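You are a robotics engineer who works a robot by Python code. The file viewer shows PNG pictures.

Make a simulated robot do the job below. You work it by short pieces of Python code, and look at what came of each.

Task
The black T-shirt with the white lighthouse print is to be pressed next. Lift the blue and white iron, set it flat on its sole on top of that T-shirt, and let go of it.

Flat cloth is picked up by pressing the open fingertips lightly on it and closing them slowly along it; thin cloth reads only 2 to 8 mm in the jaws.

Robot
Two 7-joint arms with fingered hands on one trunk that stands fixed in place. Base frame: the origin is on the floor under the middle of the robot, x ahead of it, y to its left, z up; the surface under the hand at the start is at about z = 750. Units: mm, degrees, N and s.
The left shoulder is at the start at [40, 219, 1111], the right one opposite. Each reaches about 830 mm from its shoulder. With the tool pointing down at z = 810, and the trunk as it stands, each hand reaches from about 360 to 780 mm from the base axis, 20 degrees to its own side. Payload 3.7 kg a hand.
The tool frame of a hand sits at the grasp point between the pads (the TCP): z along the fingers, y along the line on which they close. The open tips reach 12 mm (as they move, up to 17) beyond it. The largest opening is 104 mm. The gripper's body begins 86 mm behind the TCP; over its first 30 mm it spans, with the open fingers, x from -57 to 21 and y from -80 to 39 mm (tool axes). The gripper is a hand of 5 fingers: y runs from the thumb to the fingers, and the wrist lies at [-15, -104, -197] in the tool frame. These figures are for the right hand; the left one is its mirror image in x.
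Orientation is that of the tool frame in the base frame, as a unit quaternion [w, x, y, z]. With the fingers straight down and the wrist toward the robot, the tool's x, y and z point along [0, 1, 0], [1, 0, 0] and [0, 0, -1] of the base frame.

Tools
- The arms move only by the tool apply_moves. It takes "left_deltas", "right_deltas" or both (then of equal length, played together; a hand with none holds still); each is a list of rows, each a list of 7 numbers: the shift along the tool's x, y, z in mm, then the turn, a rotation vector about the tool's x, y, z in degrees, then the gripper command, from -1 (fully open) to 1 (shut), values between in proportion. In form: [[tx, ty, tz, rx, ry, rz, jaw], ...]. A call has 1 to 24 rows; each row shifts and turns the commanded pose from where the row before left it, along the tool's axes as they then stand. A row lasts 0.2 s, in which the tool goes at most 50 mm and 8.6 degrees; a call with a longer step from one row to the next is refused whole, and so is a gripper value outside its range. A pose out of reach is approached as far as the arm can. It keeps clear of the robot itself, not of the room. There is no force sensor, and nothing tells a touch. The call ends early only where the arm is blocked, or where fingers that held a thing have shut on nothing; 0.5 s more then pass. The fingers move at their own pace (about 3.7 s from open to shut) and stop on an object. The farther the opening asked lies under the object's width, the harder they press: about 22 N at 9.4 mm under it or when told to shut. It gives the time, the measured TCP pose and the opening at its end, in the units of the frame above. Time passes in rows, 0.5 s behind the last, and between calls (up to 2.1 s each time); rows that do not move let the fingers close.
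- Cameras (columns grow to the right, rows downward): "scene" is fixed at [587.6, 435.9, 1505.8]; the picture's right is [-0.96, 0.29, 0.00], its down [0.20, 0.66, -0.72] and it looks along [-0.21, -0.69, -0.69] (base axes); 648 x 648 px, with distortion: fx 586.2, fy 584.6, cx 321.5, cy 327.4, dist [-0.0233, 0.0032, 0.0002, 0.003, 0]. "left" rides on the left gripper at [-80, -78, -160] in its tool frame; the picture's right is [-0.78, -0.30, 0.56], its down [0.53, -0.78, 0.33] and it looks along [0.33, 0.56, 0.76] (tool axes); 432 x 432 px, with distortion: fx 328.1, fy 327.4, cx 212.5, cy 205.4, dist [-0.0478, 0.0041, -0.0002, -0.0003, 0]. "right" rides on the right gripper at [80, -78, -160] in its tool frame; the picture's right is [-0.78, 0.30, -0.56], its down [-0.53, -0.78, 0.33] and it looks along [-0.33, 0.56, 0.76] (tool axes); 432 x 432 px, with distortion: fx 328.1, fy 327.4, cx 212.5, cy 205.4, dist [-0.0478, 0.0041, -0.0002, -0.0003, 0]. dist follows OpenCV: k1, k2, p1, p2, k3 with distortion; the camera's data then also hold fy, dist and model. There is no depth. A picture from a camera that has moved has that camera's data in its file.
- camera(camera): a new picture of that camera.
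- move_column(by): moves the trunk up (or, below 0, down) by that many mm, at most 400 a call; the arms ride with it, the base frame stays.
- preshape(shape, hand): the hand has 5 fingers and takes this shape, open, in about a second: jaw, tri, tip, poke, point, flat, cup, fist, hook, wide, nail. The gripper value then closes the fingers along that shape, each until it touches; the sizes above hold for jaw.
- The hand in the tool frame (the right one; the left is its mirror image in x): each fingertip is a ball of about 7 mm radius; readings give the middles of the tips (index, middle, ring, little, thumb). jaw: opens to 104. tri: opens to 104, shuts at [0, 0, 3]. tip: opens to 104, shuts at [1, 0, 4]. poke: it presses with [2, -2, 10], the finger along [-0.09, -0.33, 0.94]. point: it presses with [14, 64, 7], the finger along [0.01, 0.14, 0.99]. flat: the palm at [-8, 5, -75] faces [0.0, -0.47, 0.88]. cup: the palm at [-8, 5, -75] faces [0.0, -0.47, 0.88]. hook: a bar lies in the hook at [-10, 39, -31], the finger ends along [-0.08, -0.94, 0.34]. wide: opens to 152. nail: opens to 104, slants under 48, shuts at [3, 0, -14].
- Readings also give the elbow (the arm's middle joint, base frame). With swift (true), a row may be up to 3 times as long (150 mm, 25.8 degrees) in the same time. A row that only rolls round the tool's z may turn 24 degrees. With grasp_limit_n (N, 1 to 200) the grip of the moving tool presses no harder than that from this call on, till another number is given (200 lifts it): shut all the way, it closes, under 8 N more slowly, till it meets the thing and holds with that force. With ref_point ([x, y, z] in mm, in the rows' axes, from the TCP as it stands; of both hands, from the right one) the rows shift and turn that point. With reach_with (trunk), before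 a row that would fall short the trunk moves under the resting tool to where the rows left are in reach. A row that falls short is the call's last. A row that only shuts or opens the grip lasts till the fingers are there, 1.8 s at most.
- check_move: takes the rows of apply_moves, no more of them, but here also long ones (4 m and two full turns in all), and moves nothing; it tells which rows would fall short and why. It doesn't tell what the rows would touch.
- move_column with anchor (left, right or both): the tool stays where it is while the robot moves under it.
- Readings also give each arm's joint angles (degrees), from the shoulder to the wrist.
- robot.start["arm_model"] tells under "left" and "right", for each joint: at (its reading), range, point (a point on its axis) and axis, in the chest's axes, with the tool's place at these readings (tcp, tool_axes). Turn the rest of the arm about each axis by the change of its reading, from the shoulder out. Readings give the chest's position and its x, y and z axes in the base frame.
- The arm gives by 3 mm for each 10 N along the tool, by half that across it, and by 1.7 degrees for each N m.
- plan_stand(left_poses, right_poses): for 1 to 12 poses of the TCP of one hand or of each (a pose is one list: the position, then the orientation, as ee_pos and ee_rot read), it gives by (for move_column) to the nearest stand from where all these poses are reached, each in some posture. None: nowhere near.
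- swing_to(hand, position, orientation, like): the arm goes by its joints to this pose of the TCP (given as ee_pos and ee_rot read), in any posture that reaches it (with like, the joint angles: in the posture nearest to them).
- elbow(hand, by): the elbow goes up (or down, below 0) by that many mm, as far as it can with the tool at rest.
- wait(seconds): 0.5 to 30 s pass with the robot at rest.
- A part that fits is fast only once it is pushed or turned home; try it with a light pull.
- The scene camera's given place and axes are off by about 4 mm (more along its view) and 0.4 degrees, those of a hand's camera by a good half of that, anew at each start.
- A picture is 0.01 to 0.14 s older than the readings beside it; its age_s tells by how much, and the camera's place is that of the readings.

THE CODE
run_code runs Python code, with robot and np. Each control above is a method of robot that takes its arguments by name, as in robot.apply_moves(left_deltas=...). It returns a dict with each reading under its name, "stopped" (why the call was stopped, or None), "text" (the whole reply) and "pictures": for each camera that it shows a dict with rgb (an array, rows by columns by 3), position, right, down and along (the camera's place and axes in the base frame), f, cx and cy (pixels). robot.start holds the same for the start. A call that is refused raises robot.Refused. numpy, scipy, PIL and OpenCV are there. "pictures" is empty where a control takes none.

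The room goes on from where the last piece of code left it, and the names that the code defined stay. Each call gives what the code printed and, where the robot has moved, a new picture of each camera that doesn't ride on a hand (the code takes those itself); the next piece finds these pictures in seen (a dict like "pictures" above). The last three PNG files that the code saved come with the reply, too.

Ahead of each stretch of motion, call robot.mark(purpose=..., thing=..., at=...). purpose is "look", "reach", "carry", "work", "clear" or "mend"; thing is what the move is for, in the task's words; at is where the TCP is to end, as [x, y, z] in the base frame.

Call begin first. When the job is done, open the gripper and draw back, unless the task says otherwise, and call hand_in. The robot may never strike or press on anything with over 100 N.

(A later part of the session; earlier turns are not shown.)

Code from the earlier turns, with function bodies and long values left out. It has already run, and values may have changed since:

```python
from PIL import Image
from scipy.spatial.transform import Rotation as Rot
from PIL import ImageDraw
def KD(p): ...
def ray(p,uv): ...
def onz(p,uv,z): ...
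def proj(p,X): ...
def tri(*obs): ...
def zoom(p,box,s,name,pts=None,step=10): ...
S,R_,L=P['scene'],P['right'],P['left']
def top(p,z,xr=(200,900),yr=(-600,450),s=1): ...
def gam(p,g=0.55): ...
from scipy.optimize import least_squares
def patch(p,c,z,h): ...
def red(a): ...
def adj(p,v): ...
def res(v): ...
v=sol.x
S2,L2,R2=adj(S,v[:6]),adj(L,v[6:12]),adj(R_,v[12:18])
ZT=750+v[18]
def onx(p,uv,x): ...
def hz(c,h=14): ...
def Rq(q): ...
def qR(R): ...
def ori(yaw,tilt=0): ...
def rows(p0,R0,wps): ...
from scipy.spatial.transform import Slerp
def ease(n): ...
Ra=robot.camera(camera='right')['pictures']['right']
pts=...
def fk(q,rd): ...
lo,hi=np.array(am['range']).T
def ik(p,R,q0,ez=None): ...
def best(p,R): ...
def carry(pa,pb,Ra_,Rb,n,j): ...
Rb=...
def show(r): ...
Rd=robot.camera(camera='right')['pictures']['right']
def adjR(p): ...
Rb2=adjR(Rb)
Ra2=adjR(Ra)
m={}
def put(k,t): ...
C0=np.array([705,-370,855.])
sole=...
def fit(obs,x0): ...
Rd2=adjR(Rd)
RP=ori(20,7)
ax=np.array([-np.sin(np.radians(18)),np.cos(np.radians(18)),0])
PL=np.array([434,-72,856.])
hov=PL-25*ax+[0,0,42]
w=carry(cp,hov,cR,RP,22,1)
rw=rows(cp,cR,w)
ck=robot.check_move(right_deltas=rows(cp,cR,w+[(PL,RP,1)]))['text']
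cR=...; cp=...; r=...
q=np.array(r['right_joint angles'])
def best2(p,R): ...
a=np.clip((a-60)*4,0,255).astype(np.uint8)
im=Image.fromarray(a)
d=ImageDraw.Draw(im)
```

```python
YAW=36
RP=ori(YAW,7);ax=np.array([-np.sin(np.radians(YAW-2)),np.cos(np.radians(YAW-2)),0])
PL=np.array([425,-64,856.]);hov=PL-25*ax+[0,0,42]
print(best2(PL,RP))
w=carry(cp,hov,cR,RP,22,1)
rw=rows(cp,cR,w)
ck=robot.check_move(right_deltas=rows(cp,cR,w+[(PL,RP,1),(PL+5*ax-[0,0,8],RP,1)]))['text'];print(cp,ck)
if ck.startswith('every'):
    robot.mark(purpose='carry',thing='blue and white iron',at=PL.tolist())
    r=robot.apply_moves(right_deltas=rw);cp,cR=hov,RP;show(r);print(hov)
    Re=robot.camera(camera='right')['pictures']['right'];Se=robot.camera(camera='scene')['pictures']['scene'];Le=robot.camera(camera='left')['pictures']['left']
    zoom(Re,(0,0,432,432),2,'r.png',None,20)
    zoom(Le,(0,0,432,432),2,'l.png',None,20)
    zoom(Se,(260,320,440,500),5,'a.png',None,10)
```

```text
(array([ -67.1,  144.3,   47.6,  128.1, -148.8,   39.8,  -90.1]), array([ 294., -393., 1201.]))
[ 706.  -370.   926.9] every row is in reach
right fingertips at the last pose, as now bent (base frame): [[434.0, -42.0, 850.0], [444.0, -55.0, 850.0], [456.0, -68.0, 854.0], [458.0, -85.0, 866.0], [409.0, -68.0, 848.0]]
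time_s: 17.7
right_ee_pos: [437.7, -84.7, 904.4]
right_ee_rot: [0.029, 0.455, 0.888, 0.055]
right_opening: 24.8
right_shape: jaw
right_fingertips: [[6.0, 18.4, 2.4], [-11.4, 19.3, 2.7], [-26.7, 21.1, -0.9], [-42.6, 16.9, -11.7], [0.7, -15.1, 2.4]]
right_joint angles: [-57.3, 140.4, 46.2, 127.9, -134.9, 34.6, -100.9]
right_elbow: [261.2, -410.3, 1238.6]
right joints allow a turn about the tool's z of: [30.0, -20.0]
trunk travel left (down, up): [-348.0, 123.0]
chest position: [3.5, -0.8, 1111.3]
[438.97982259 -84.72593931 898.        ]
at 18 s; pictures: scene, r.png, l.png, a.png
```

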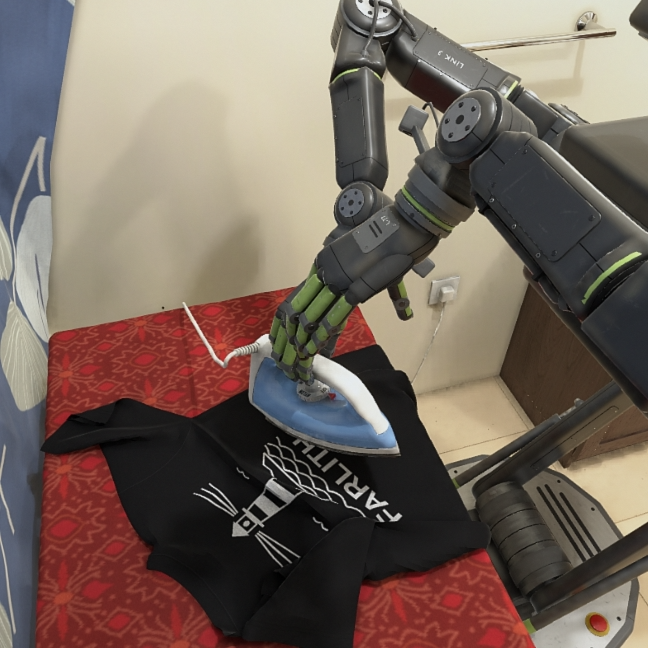

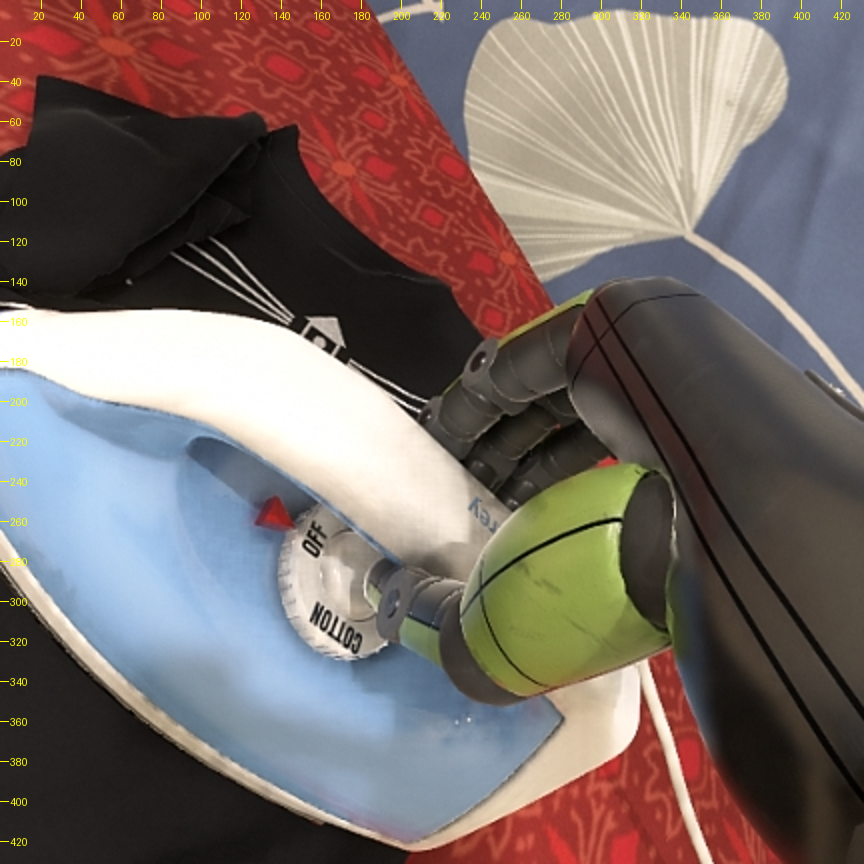

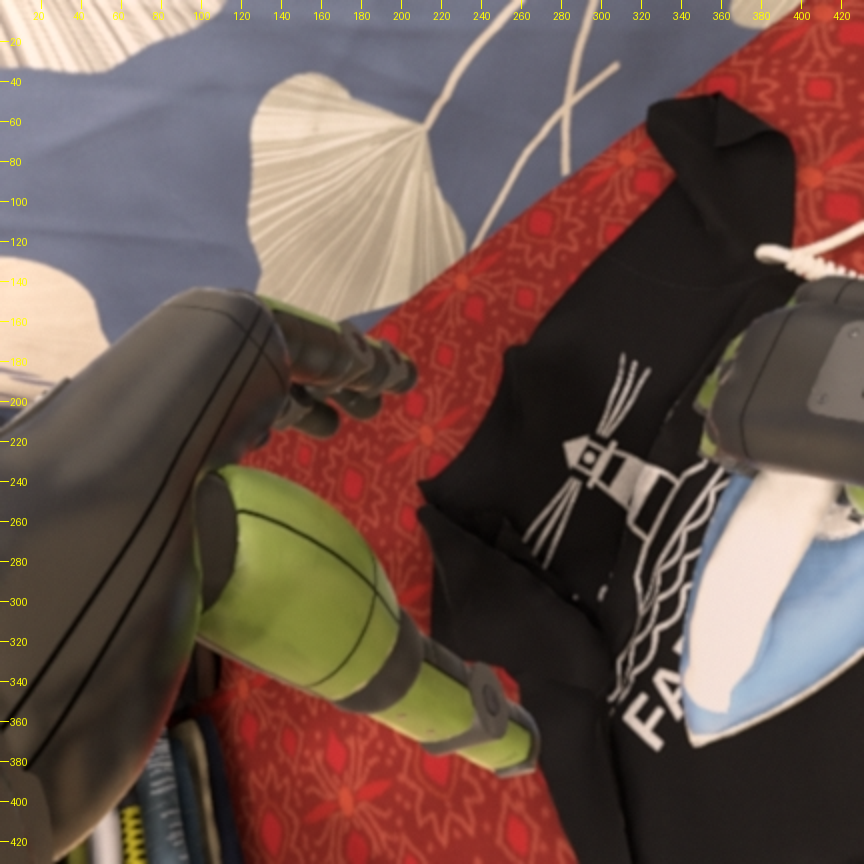

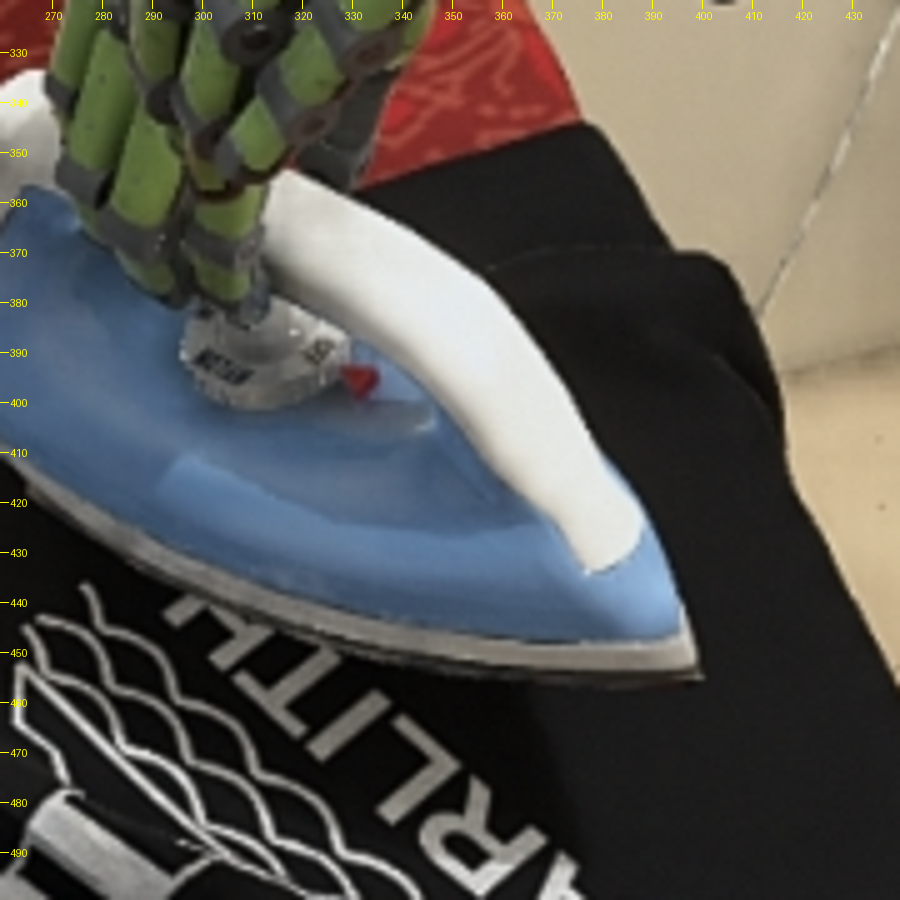

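```python
Re2=adjR(Re);Le2=adj(Le,v[6:12])
Ci,Ri=fit([(Re2,'arrow',(136.5,257.3)),(Re2,'cotton',(167.3,313.3)),(Re2,'y',(237.3,252)),(Re2,'lowc',(203.5,420)),(Re2,'bc',(281,359)),
 (S2,'arrow',(332,396)),(S2,'nb',(396,446)),(S2,'nw',(398.5,452.5)),(Le2,'nw',(346.5,372)),(Le2,'wc',(364,355.5))],np.r_[437,-85,912,12,5,35])
print(Ri.as_euler('ZXY',degrees=True))
print(tri((S2,(400,455)),(Le2,(346,373.5))))
zoom(S2|{'rgb':Se['rgb']},(230,320,410,480),5,'a.png',Ri.apply(sole-C0)+Ci,10)
```

```text
C [437.6 -84.3 909.6] rot [10.8  6.1 33.7] up [ 0.153 -0.147  0.977] tilt 12.2 res [-0.   1.  -0.  -0.1 -0.8  0.4  5.1  0.2 -0.7 -0.6  0.  -1.1  0.7 -1.
  1.1 -0.1 -1.3 -0.9 -1.7 -0.4]
[[354.0, 43.0, 837.0], [355.0, -32.0, 825.0], [387.0, -116.0, 808.0], [421.0, -164.0, 795.0], [506.0, -110.0, 790.0], [479.0, -58.0, 802.0], [417.0, 8.0, 822.0], [419.0, -65.0, 810.0]]
[33.50556054 11.93904122  2.64807187]
(array([353.7,  41.7, 838.7]), [0.8, 0.8])
at 18 s; pictures: a.png
```

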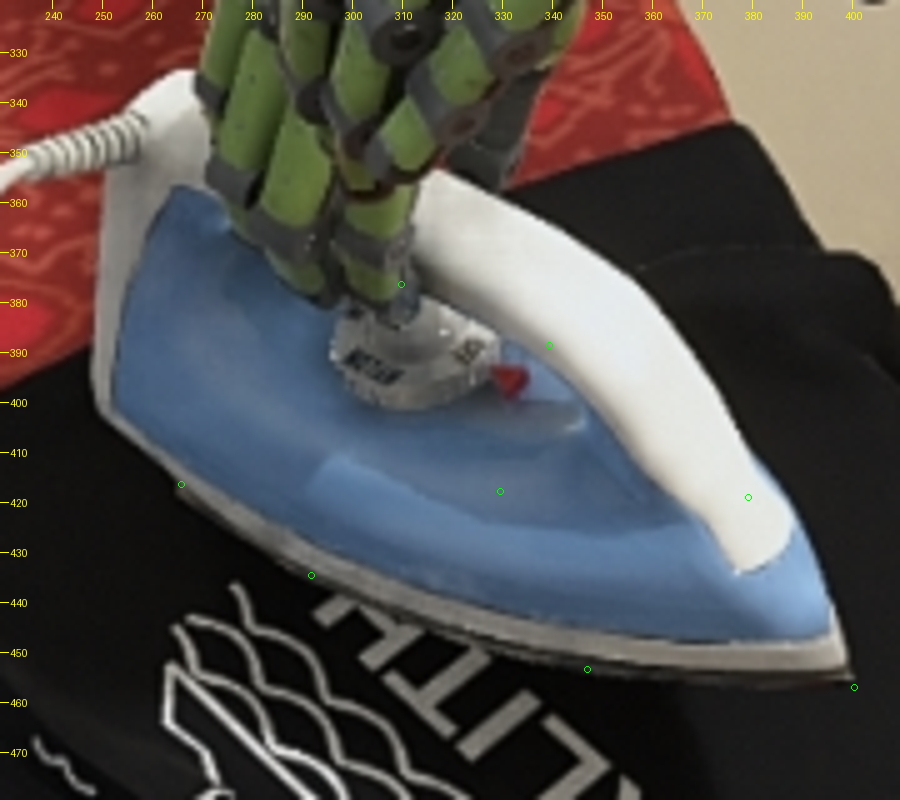

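```python
ax=np.array([-np.sin(np.radians(33.5)),np.cos(np.radians(33.5)),0])
RP2=ori(YAW,8.5);sl=Slerp([0,1],Rot.concatenate([cR,RP2]))
w=[(cp-[0,0,d],sl(d/36),1) for d in (4,11,19,26,32,36)]
b=cp-[0,0,36]
for a in np.radians([2,4,6,8,9.7,11.1,12]):
    f=58.5*np.cos(a)+117.1*np.sin(a)-58.5;u=117.1*np.cos(a)-58.5*np.sin(a)-117.1
    w.append((b+ax*f*.96+[0,0,u],RP2,1))
rw=rows(cp,cR,w);ck=robot.check_move(right_deltas=rw)['text'];print(w[-1][0],ck)
if ck.startswith('every'):
    robot.mark(purpose='carry',thing='blue and white iron',at=(w[-1][0]+[0,0,6]).tolist())
    r=robot.apply_moves(right_deltas=rw);cp,cR=w[-1][0],RP2;show(r)
    Rf=robot.camera(camera='right')['pictures']['right'];Sf=robot.camera(camera='scene')['pictures']['scene'];Lf=robot.camera(camera='left')['pictures']['left']
    zoom(Rf,(100,220,340,432),4,'r.png')
    zoom(Lf,(292,220,432,400),5,'l.png')
    zoom(gam(Sf,.7),(230,350,410,520),5,'a.png',None,10)
```

```text
[426.75697389 -66.25922934 847.27825013] every row is in reach
right fingertips at the last pose, as now bent (base frame): [[438.0, -50.0, 851.0], [448.0, -64.0, 851.0], [458.0, -75.0, 855.0], [463.0, -92.0, 865.0], [414.0, -75.0, 847.0]]
time_s: 22.0
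right_ee_pos: [426.2, -66.5, 852.2]
right_ee_rot: [0.039, 0.452, 0.889, 0.065]
right_opening: 22.4
right_shape: jaw
right_fingertips: [[4.9, 18.8, 3.8], [-10.0, 16.5, 1.9], [-26.9, 20.2, -0.8], [-42.6, 16.9, -11.7], [0.7, -15.2, 2.1]]
right_joint angles: [-66.5, 145.1, 44.8, 128.5, -155.1, 39.7, -84.5]
right_elbow: [288.1, -391.2, 1205.9]
right joints allow a turn about the tool's z of: [0.0, -30.0]
trunk travel left (down, up): [-348.0, 123.0]
chest position: [3.1, -0.4, 1110.8]
at 22 s; pictures: scene, r.png, l.png, a.png
```

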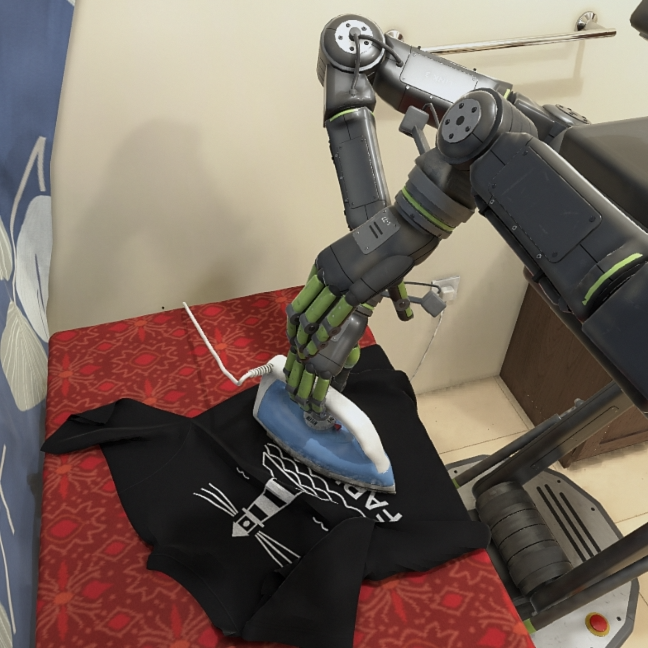

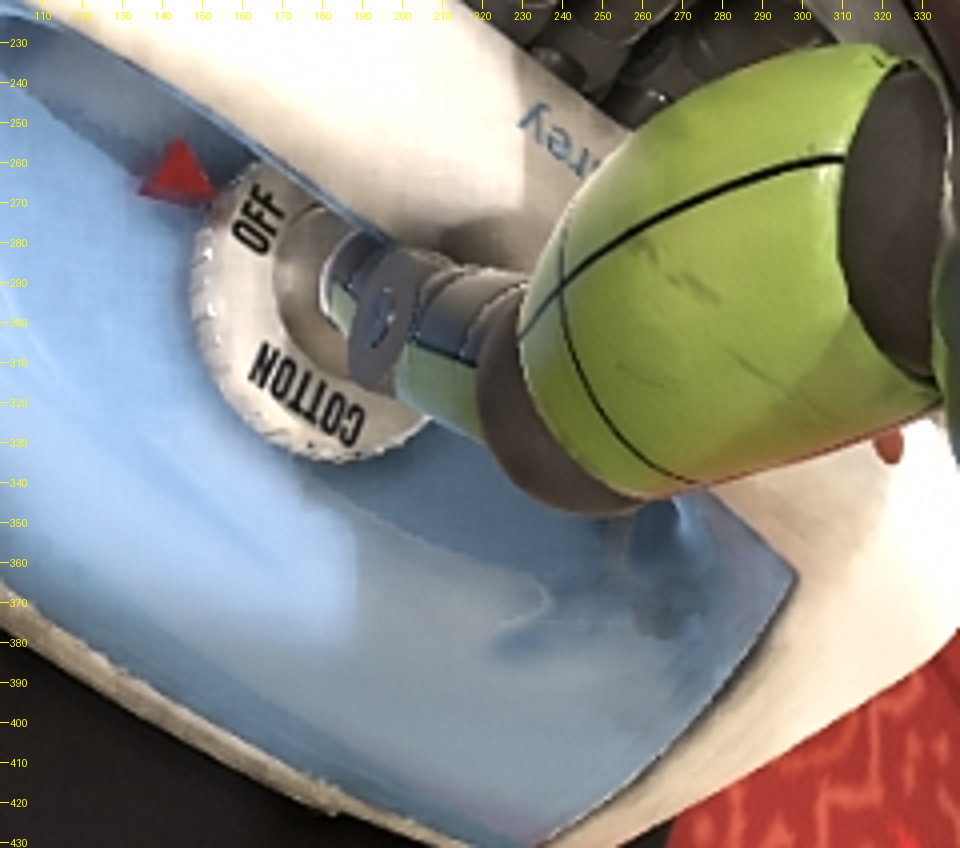

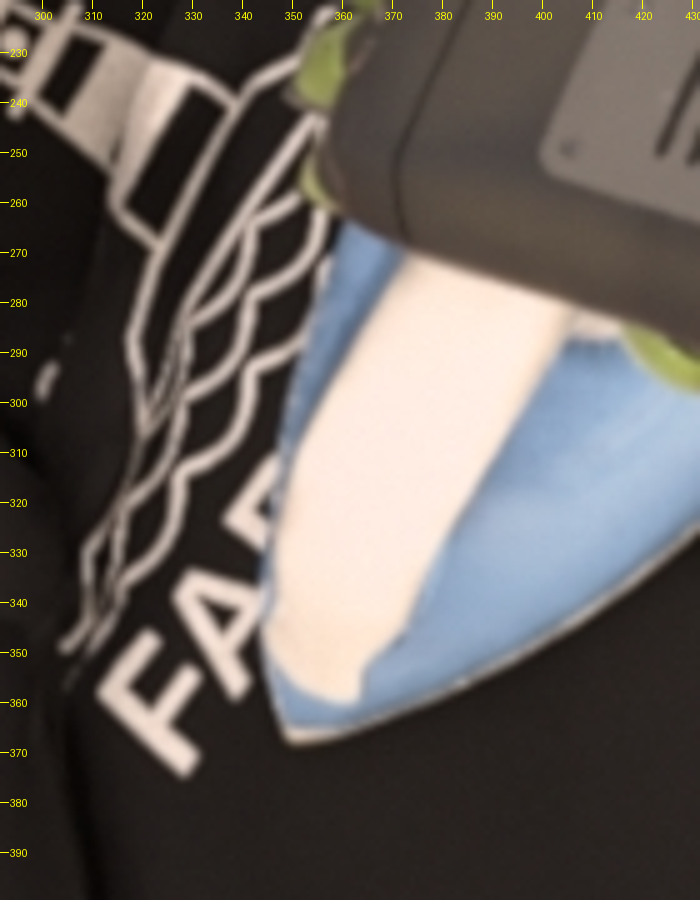

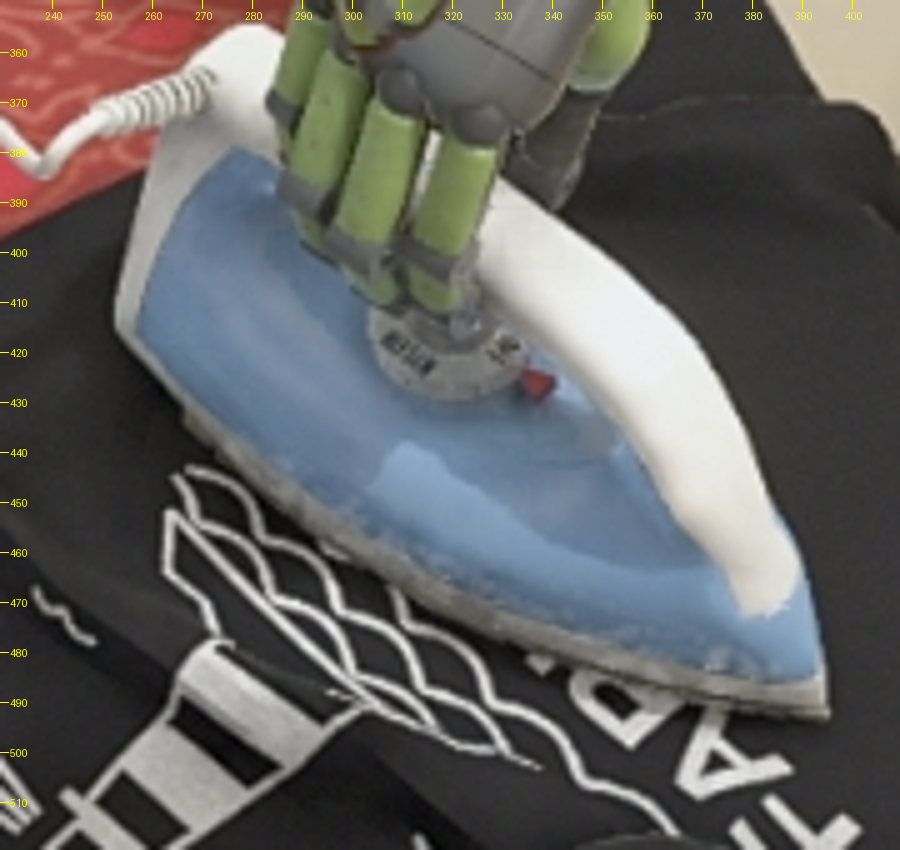

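```python
Rf2=adjR(Rf);Lf2=adj(Lf,v[6:12])
Ci,Ri=fit([(Rf2,'arrow',(144,264.5)),(Rf2,'cotton',(176.3,318)),(Rf2,'y',(233,249)),(Rf2,'bc',(298.7,363.5)),
 (S2,'arrow',(337.3,426.3)),(S2,'nb',(393,484.7)),(S2,'nw',(394,490.5)),(Lf2,'nw',(349.3,368)),(Lf2,'wc',(363.3,360))],np.r_[426,-66,858,0,0,35])
print(Ri.as_euler('ZXY',degrees=True))
print(tri((S2,(394,490.5)),(Lf2,(349.3,368))))
print(r['left_ee_pos'], np.array(r['right_ee_pos'])+Rq(r['right_ee_rot']).apply([80,-78,-160]))
```

```text
C [425.1 -65.9 860.5] rot [ 1.   0.5 30.8] up [ 0.013 -0.015  1.   ] tilt 1.1 res [-0.   0.1  0.  -0.2 -0.4  0.  -0.3 -0.2  0.7 -1.3  0.3 -1.   0.4 -0.3
  0.2 -1.6 -0.7 -0.9]
[[360.0, 54.0, 761.0], [358.0, -22.0, 759.0], [387.0, -110.0, 758.0], [419.0, -160.0, 757.0], [507.0, -111.0, 756.0], [482.0, -56.0, 757.0], [422.0, 14.0, 759.0], [421.0, -60.0, 758.0]]
[30.83349843  1.1148568   0.21907049]
(array([359.4,  52.4, 767.9]), [1.2, 1.2])
[426.9, 20.4, 1084.6] [296.36446098 -60.15292876 997.75565085]
at 22 s; pictures: none, as the robot has not moved
```

```python
end=cp+[5,-90,125];c1=cp+[0,0,115]
w=[((1-s)**2*cp+2*s*(1-s)*c1+s*s*end,cR,-.4) for s in ease(10)]
rw=[[0,0,0,0,0,0,-.4]]+rows(cp,cR,w)
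ck=robot.check_move(right_deltas=rw)['text'];print(ck)
if ck.startswith('every'):
    robot.mark(purpose='clear',thing='blue and white iron',at=(end+[0,0,4]).tolist())
    r=robot.apply_moves(right_deltas=rw[:1]);print(r['right_opening'],r['right_fingertips'],r['right_ee_pos'])
    if r['right_opening']>60:
        r=robot.apply_moves(right_deltas=rw[1:]);cp=end;show(r)
    Rg=robot.camera(camera='right')['pictures']['right'];Sg=robot.camera(camera='scene')['pictures']['scene'];Lg=robot.camera(camera='left')['pictures']['left']
    zoom(Rg,(0,0,432,432),2,'r.png',None,20)
    zoom(Lg,(292,200,432,400),5,'l.png')
    zoom(gam(Sg,.7),(230,350,410,520),5,'a.png',None,10)
```

```text
every row is in reach
right fingertips at the last pose, as now bent (base frame): [[443.0, -141.0, 975.0], [450.0, -154.0, 976.0], [462.0, -166.0, 980.0], [468.0, -182.0, 990.0], [418.0, -164.0, 972.0]]
73.2 [[6.2, 43.9, 4.4], [-10.9, 43.2, 4.1], [-28.0, 42.8, 1.6], [-42.6, 42.2, -12.0], [-0.6, -44.7, 3.3]] [425.5, -64.7, 849.8]
time_s: 25.6
right_ee_pos: [430.9, -156.3, 975.5]
right_ee_rot: [0.034, 0.453, 0.888, 0.068]
right_opening: 73.4
right_shape: jaw
right_fingertips: [[6.2, 43.9, 4.4], [-10.9, 43.2, 4.1], [-28.0, 44.7, 1.2], [-42.6, 42.2, -12.0], [-0.6, -44.7, 3.3]]
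right_joint angles: [-32.8, 129.3, 31.4, 130.1, -105.6, 24.8, -130.9]
right_elbow: [167.6, -457.5, 1277.5]
right joints allow a turn about the tool's z of: [90.0, 0.0]
trunk travel left (down, up): [-348.0, 123.0]
chest position: [1.8, -0.4, 1109.3]
at 26 s; pictures: scene, r.png, l.png, a.png
```

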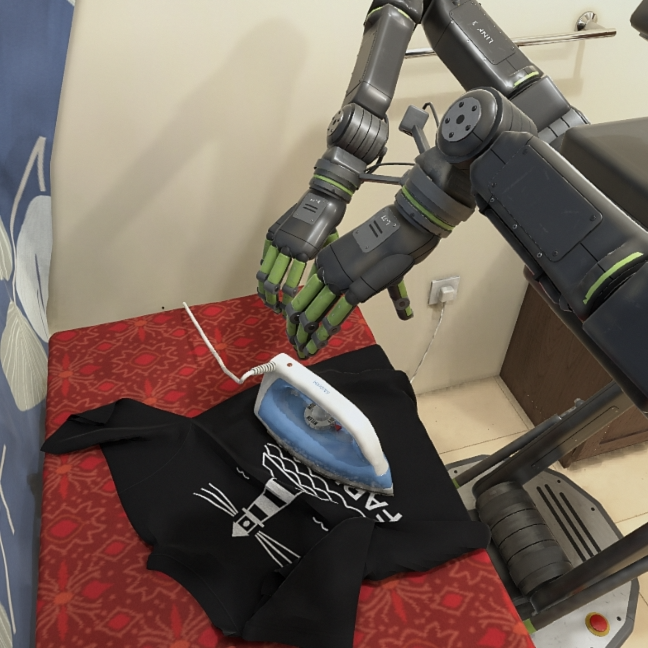

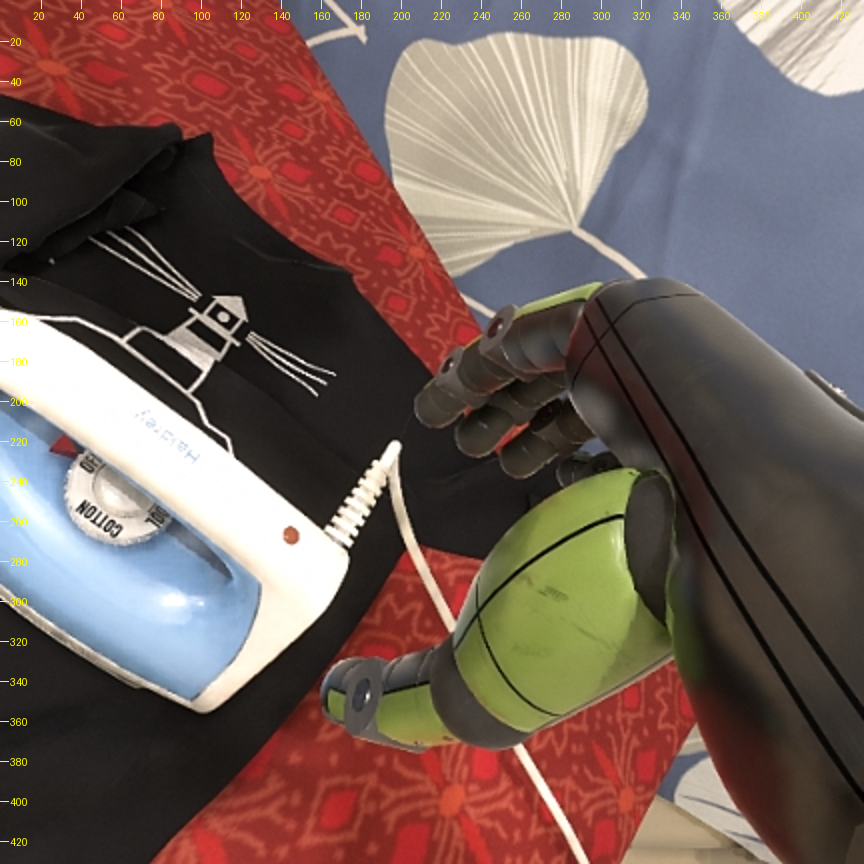

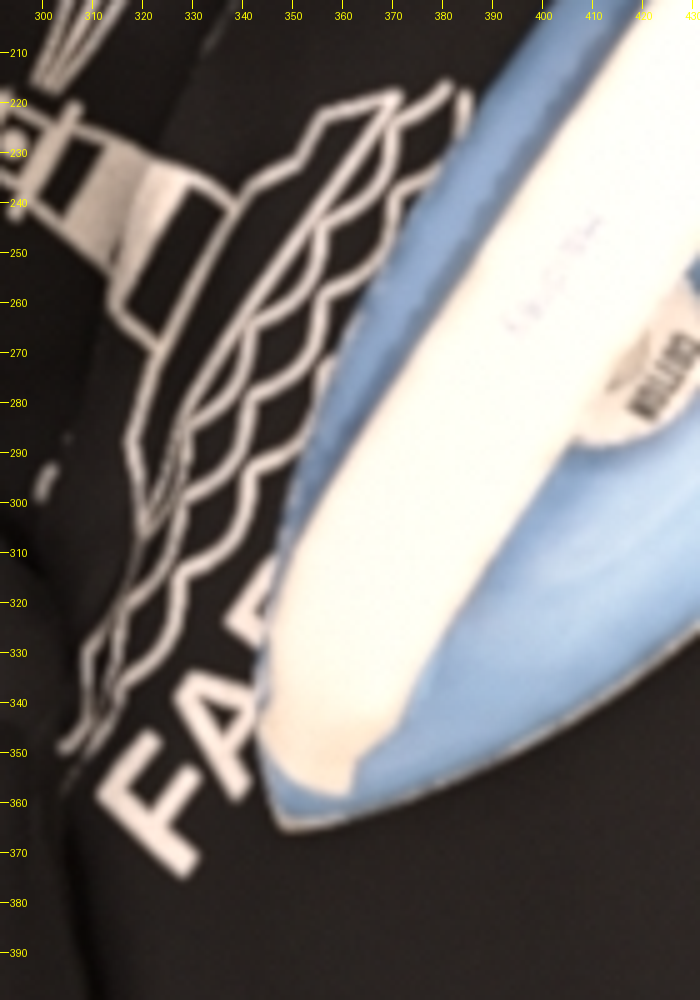

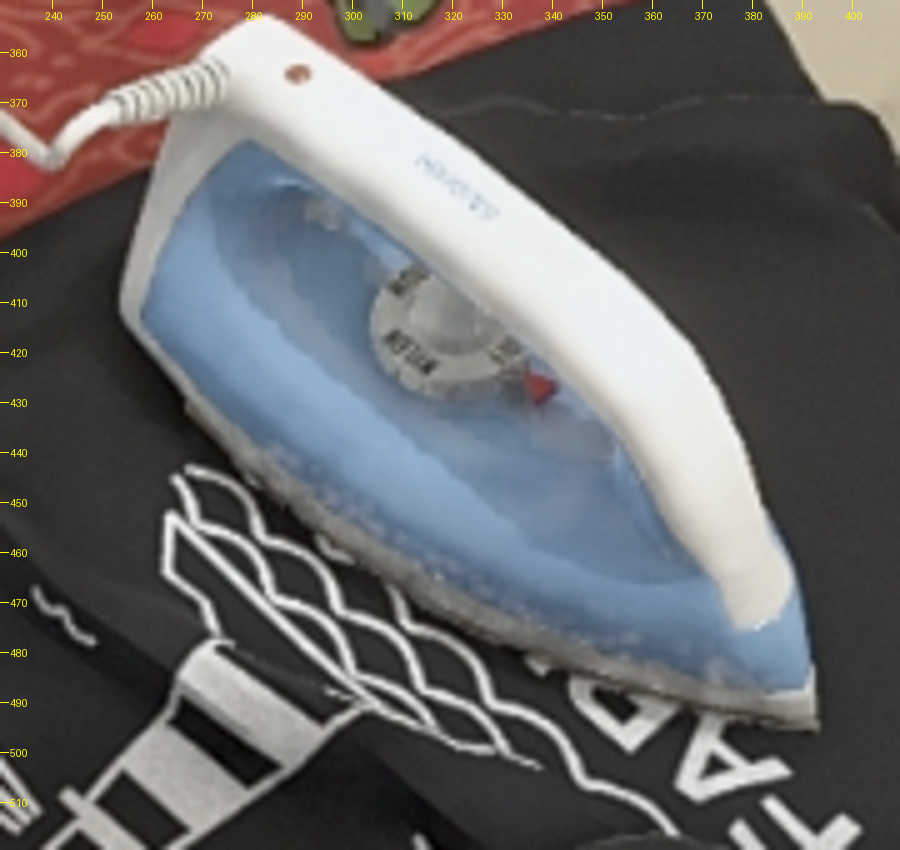

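```python
Rg2=adjR(Rg);Lg2=adj(Lg,v[6:12])
Ci,Ri=fit([(Rg2,'arrow',(31.5,222.5)),(Rg2,'cotton',(48.5,259.5)),(Rg2,'lamp',(145,267)),(Rg2,'bc',(130,292)),
 (S2,'arrow',(337.3,426.7)),(S2,'lamp',(289,364.2)),(S2,'nb',(391,487)),(S2,'nw',(392,493)),(Lg2,'nw',(347.7,365.3)),(Lg2,'wc',(361.5,359)),(Lg2,'cotton',(424.3,275))],np.r_[426,-66,858,0,0,31])
```

```text
C [423.9 -65.6 856.8] rot [ 0.8 -0.2 29.6] up [ 0.001 -0.014  1.   ] tilt 0.8 res [ 1.   0.7  1.8 -0.9  0.2  0.6 -1.3 -1.   0.9  0.1  0.9  0.2  1.  -0.2
  0.9  0.3  0.3 -0.4 -0.3 -0.5  0.5  0.1]
[[363.0, 55.0, 756.0], [359.0, -21.0, 755.0], [386.0, -109.0, 754.0], [417.0, -160.0, 753.0], [507.0, -113.0, 754.0], [482.0, -58.0, 754.0], [424.0, 14.0, 755.0], [421.0, -60.0, 754.0]]
at 26 s; pictures: none, as the robot has not moved
```

Request:
hand_in()

```text
Handed in.
```

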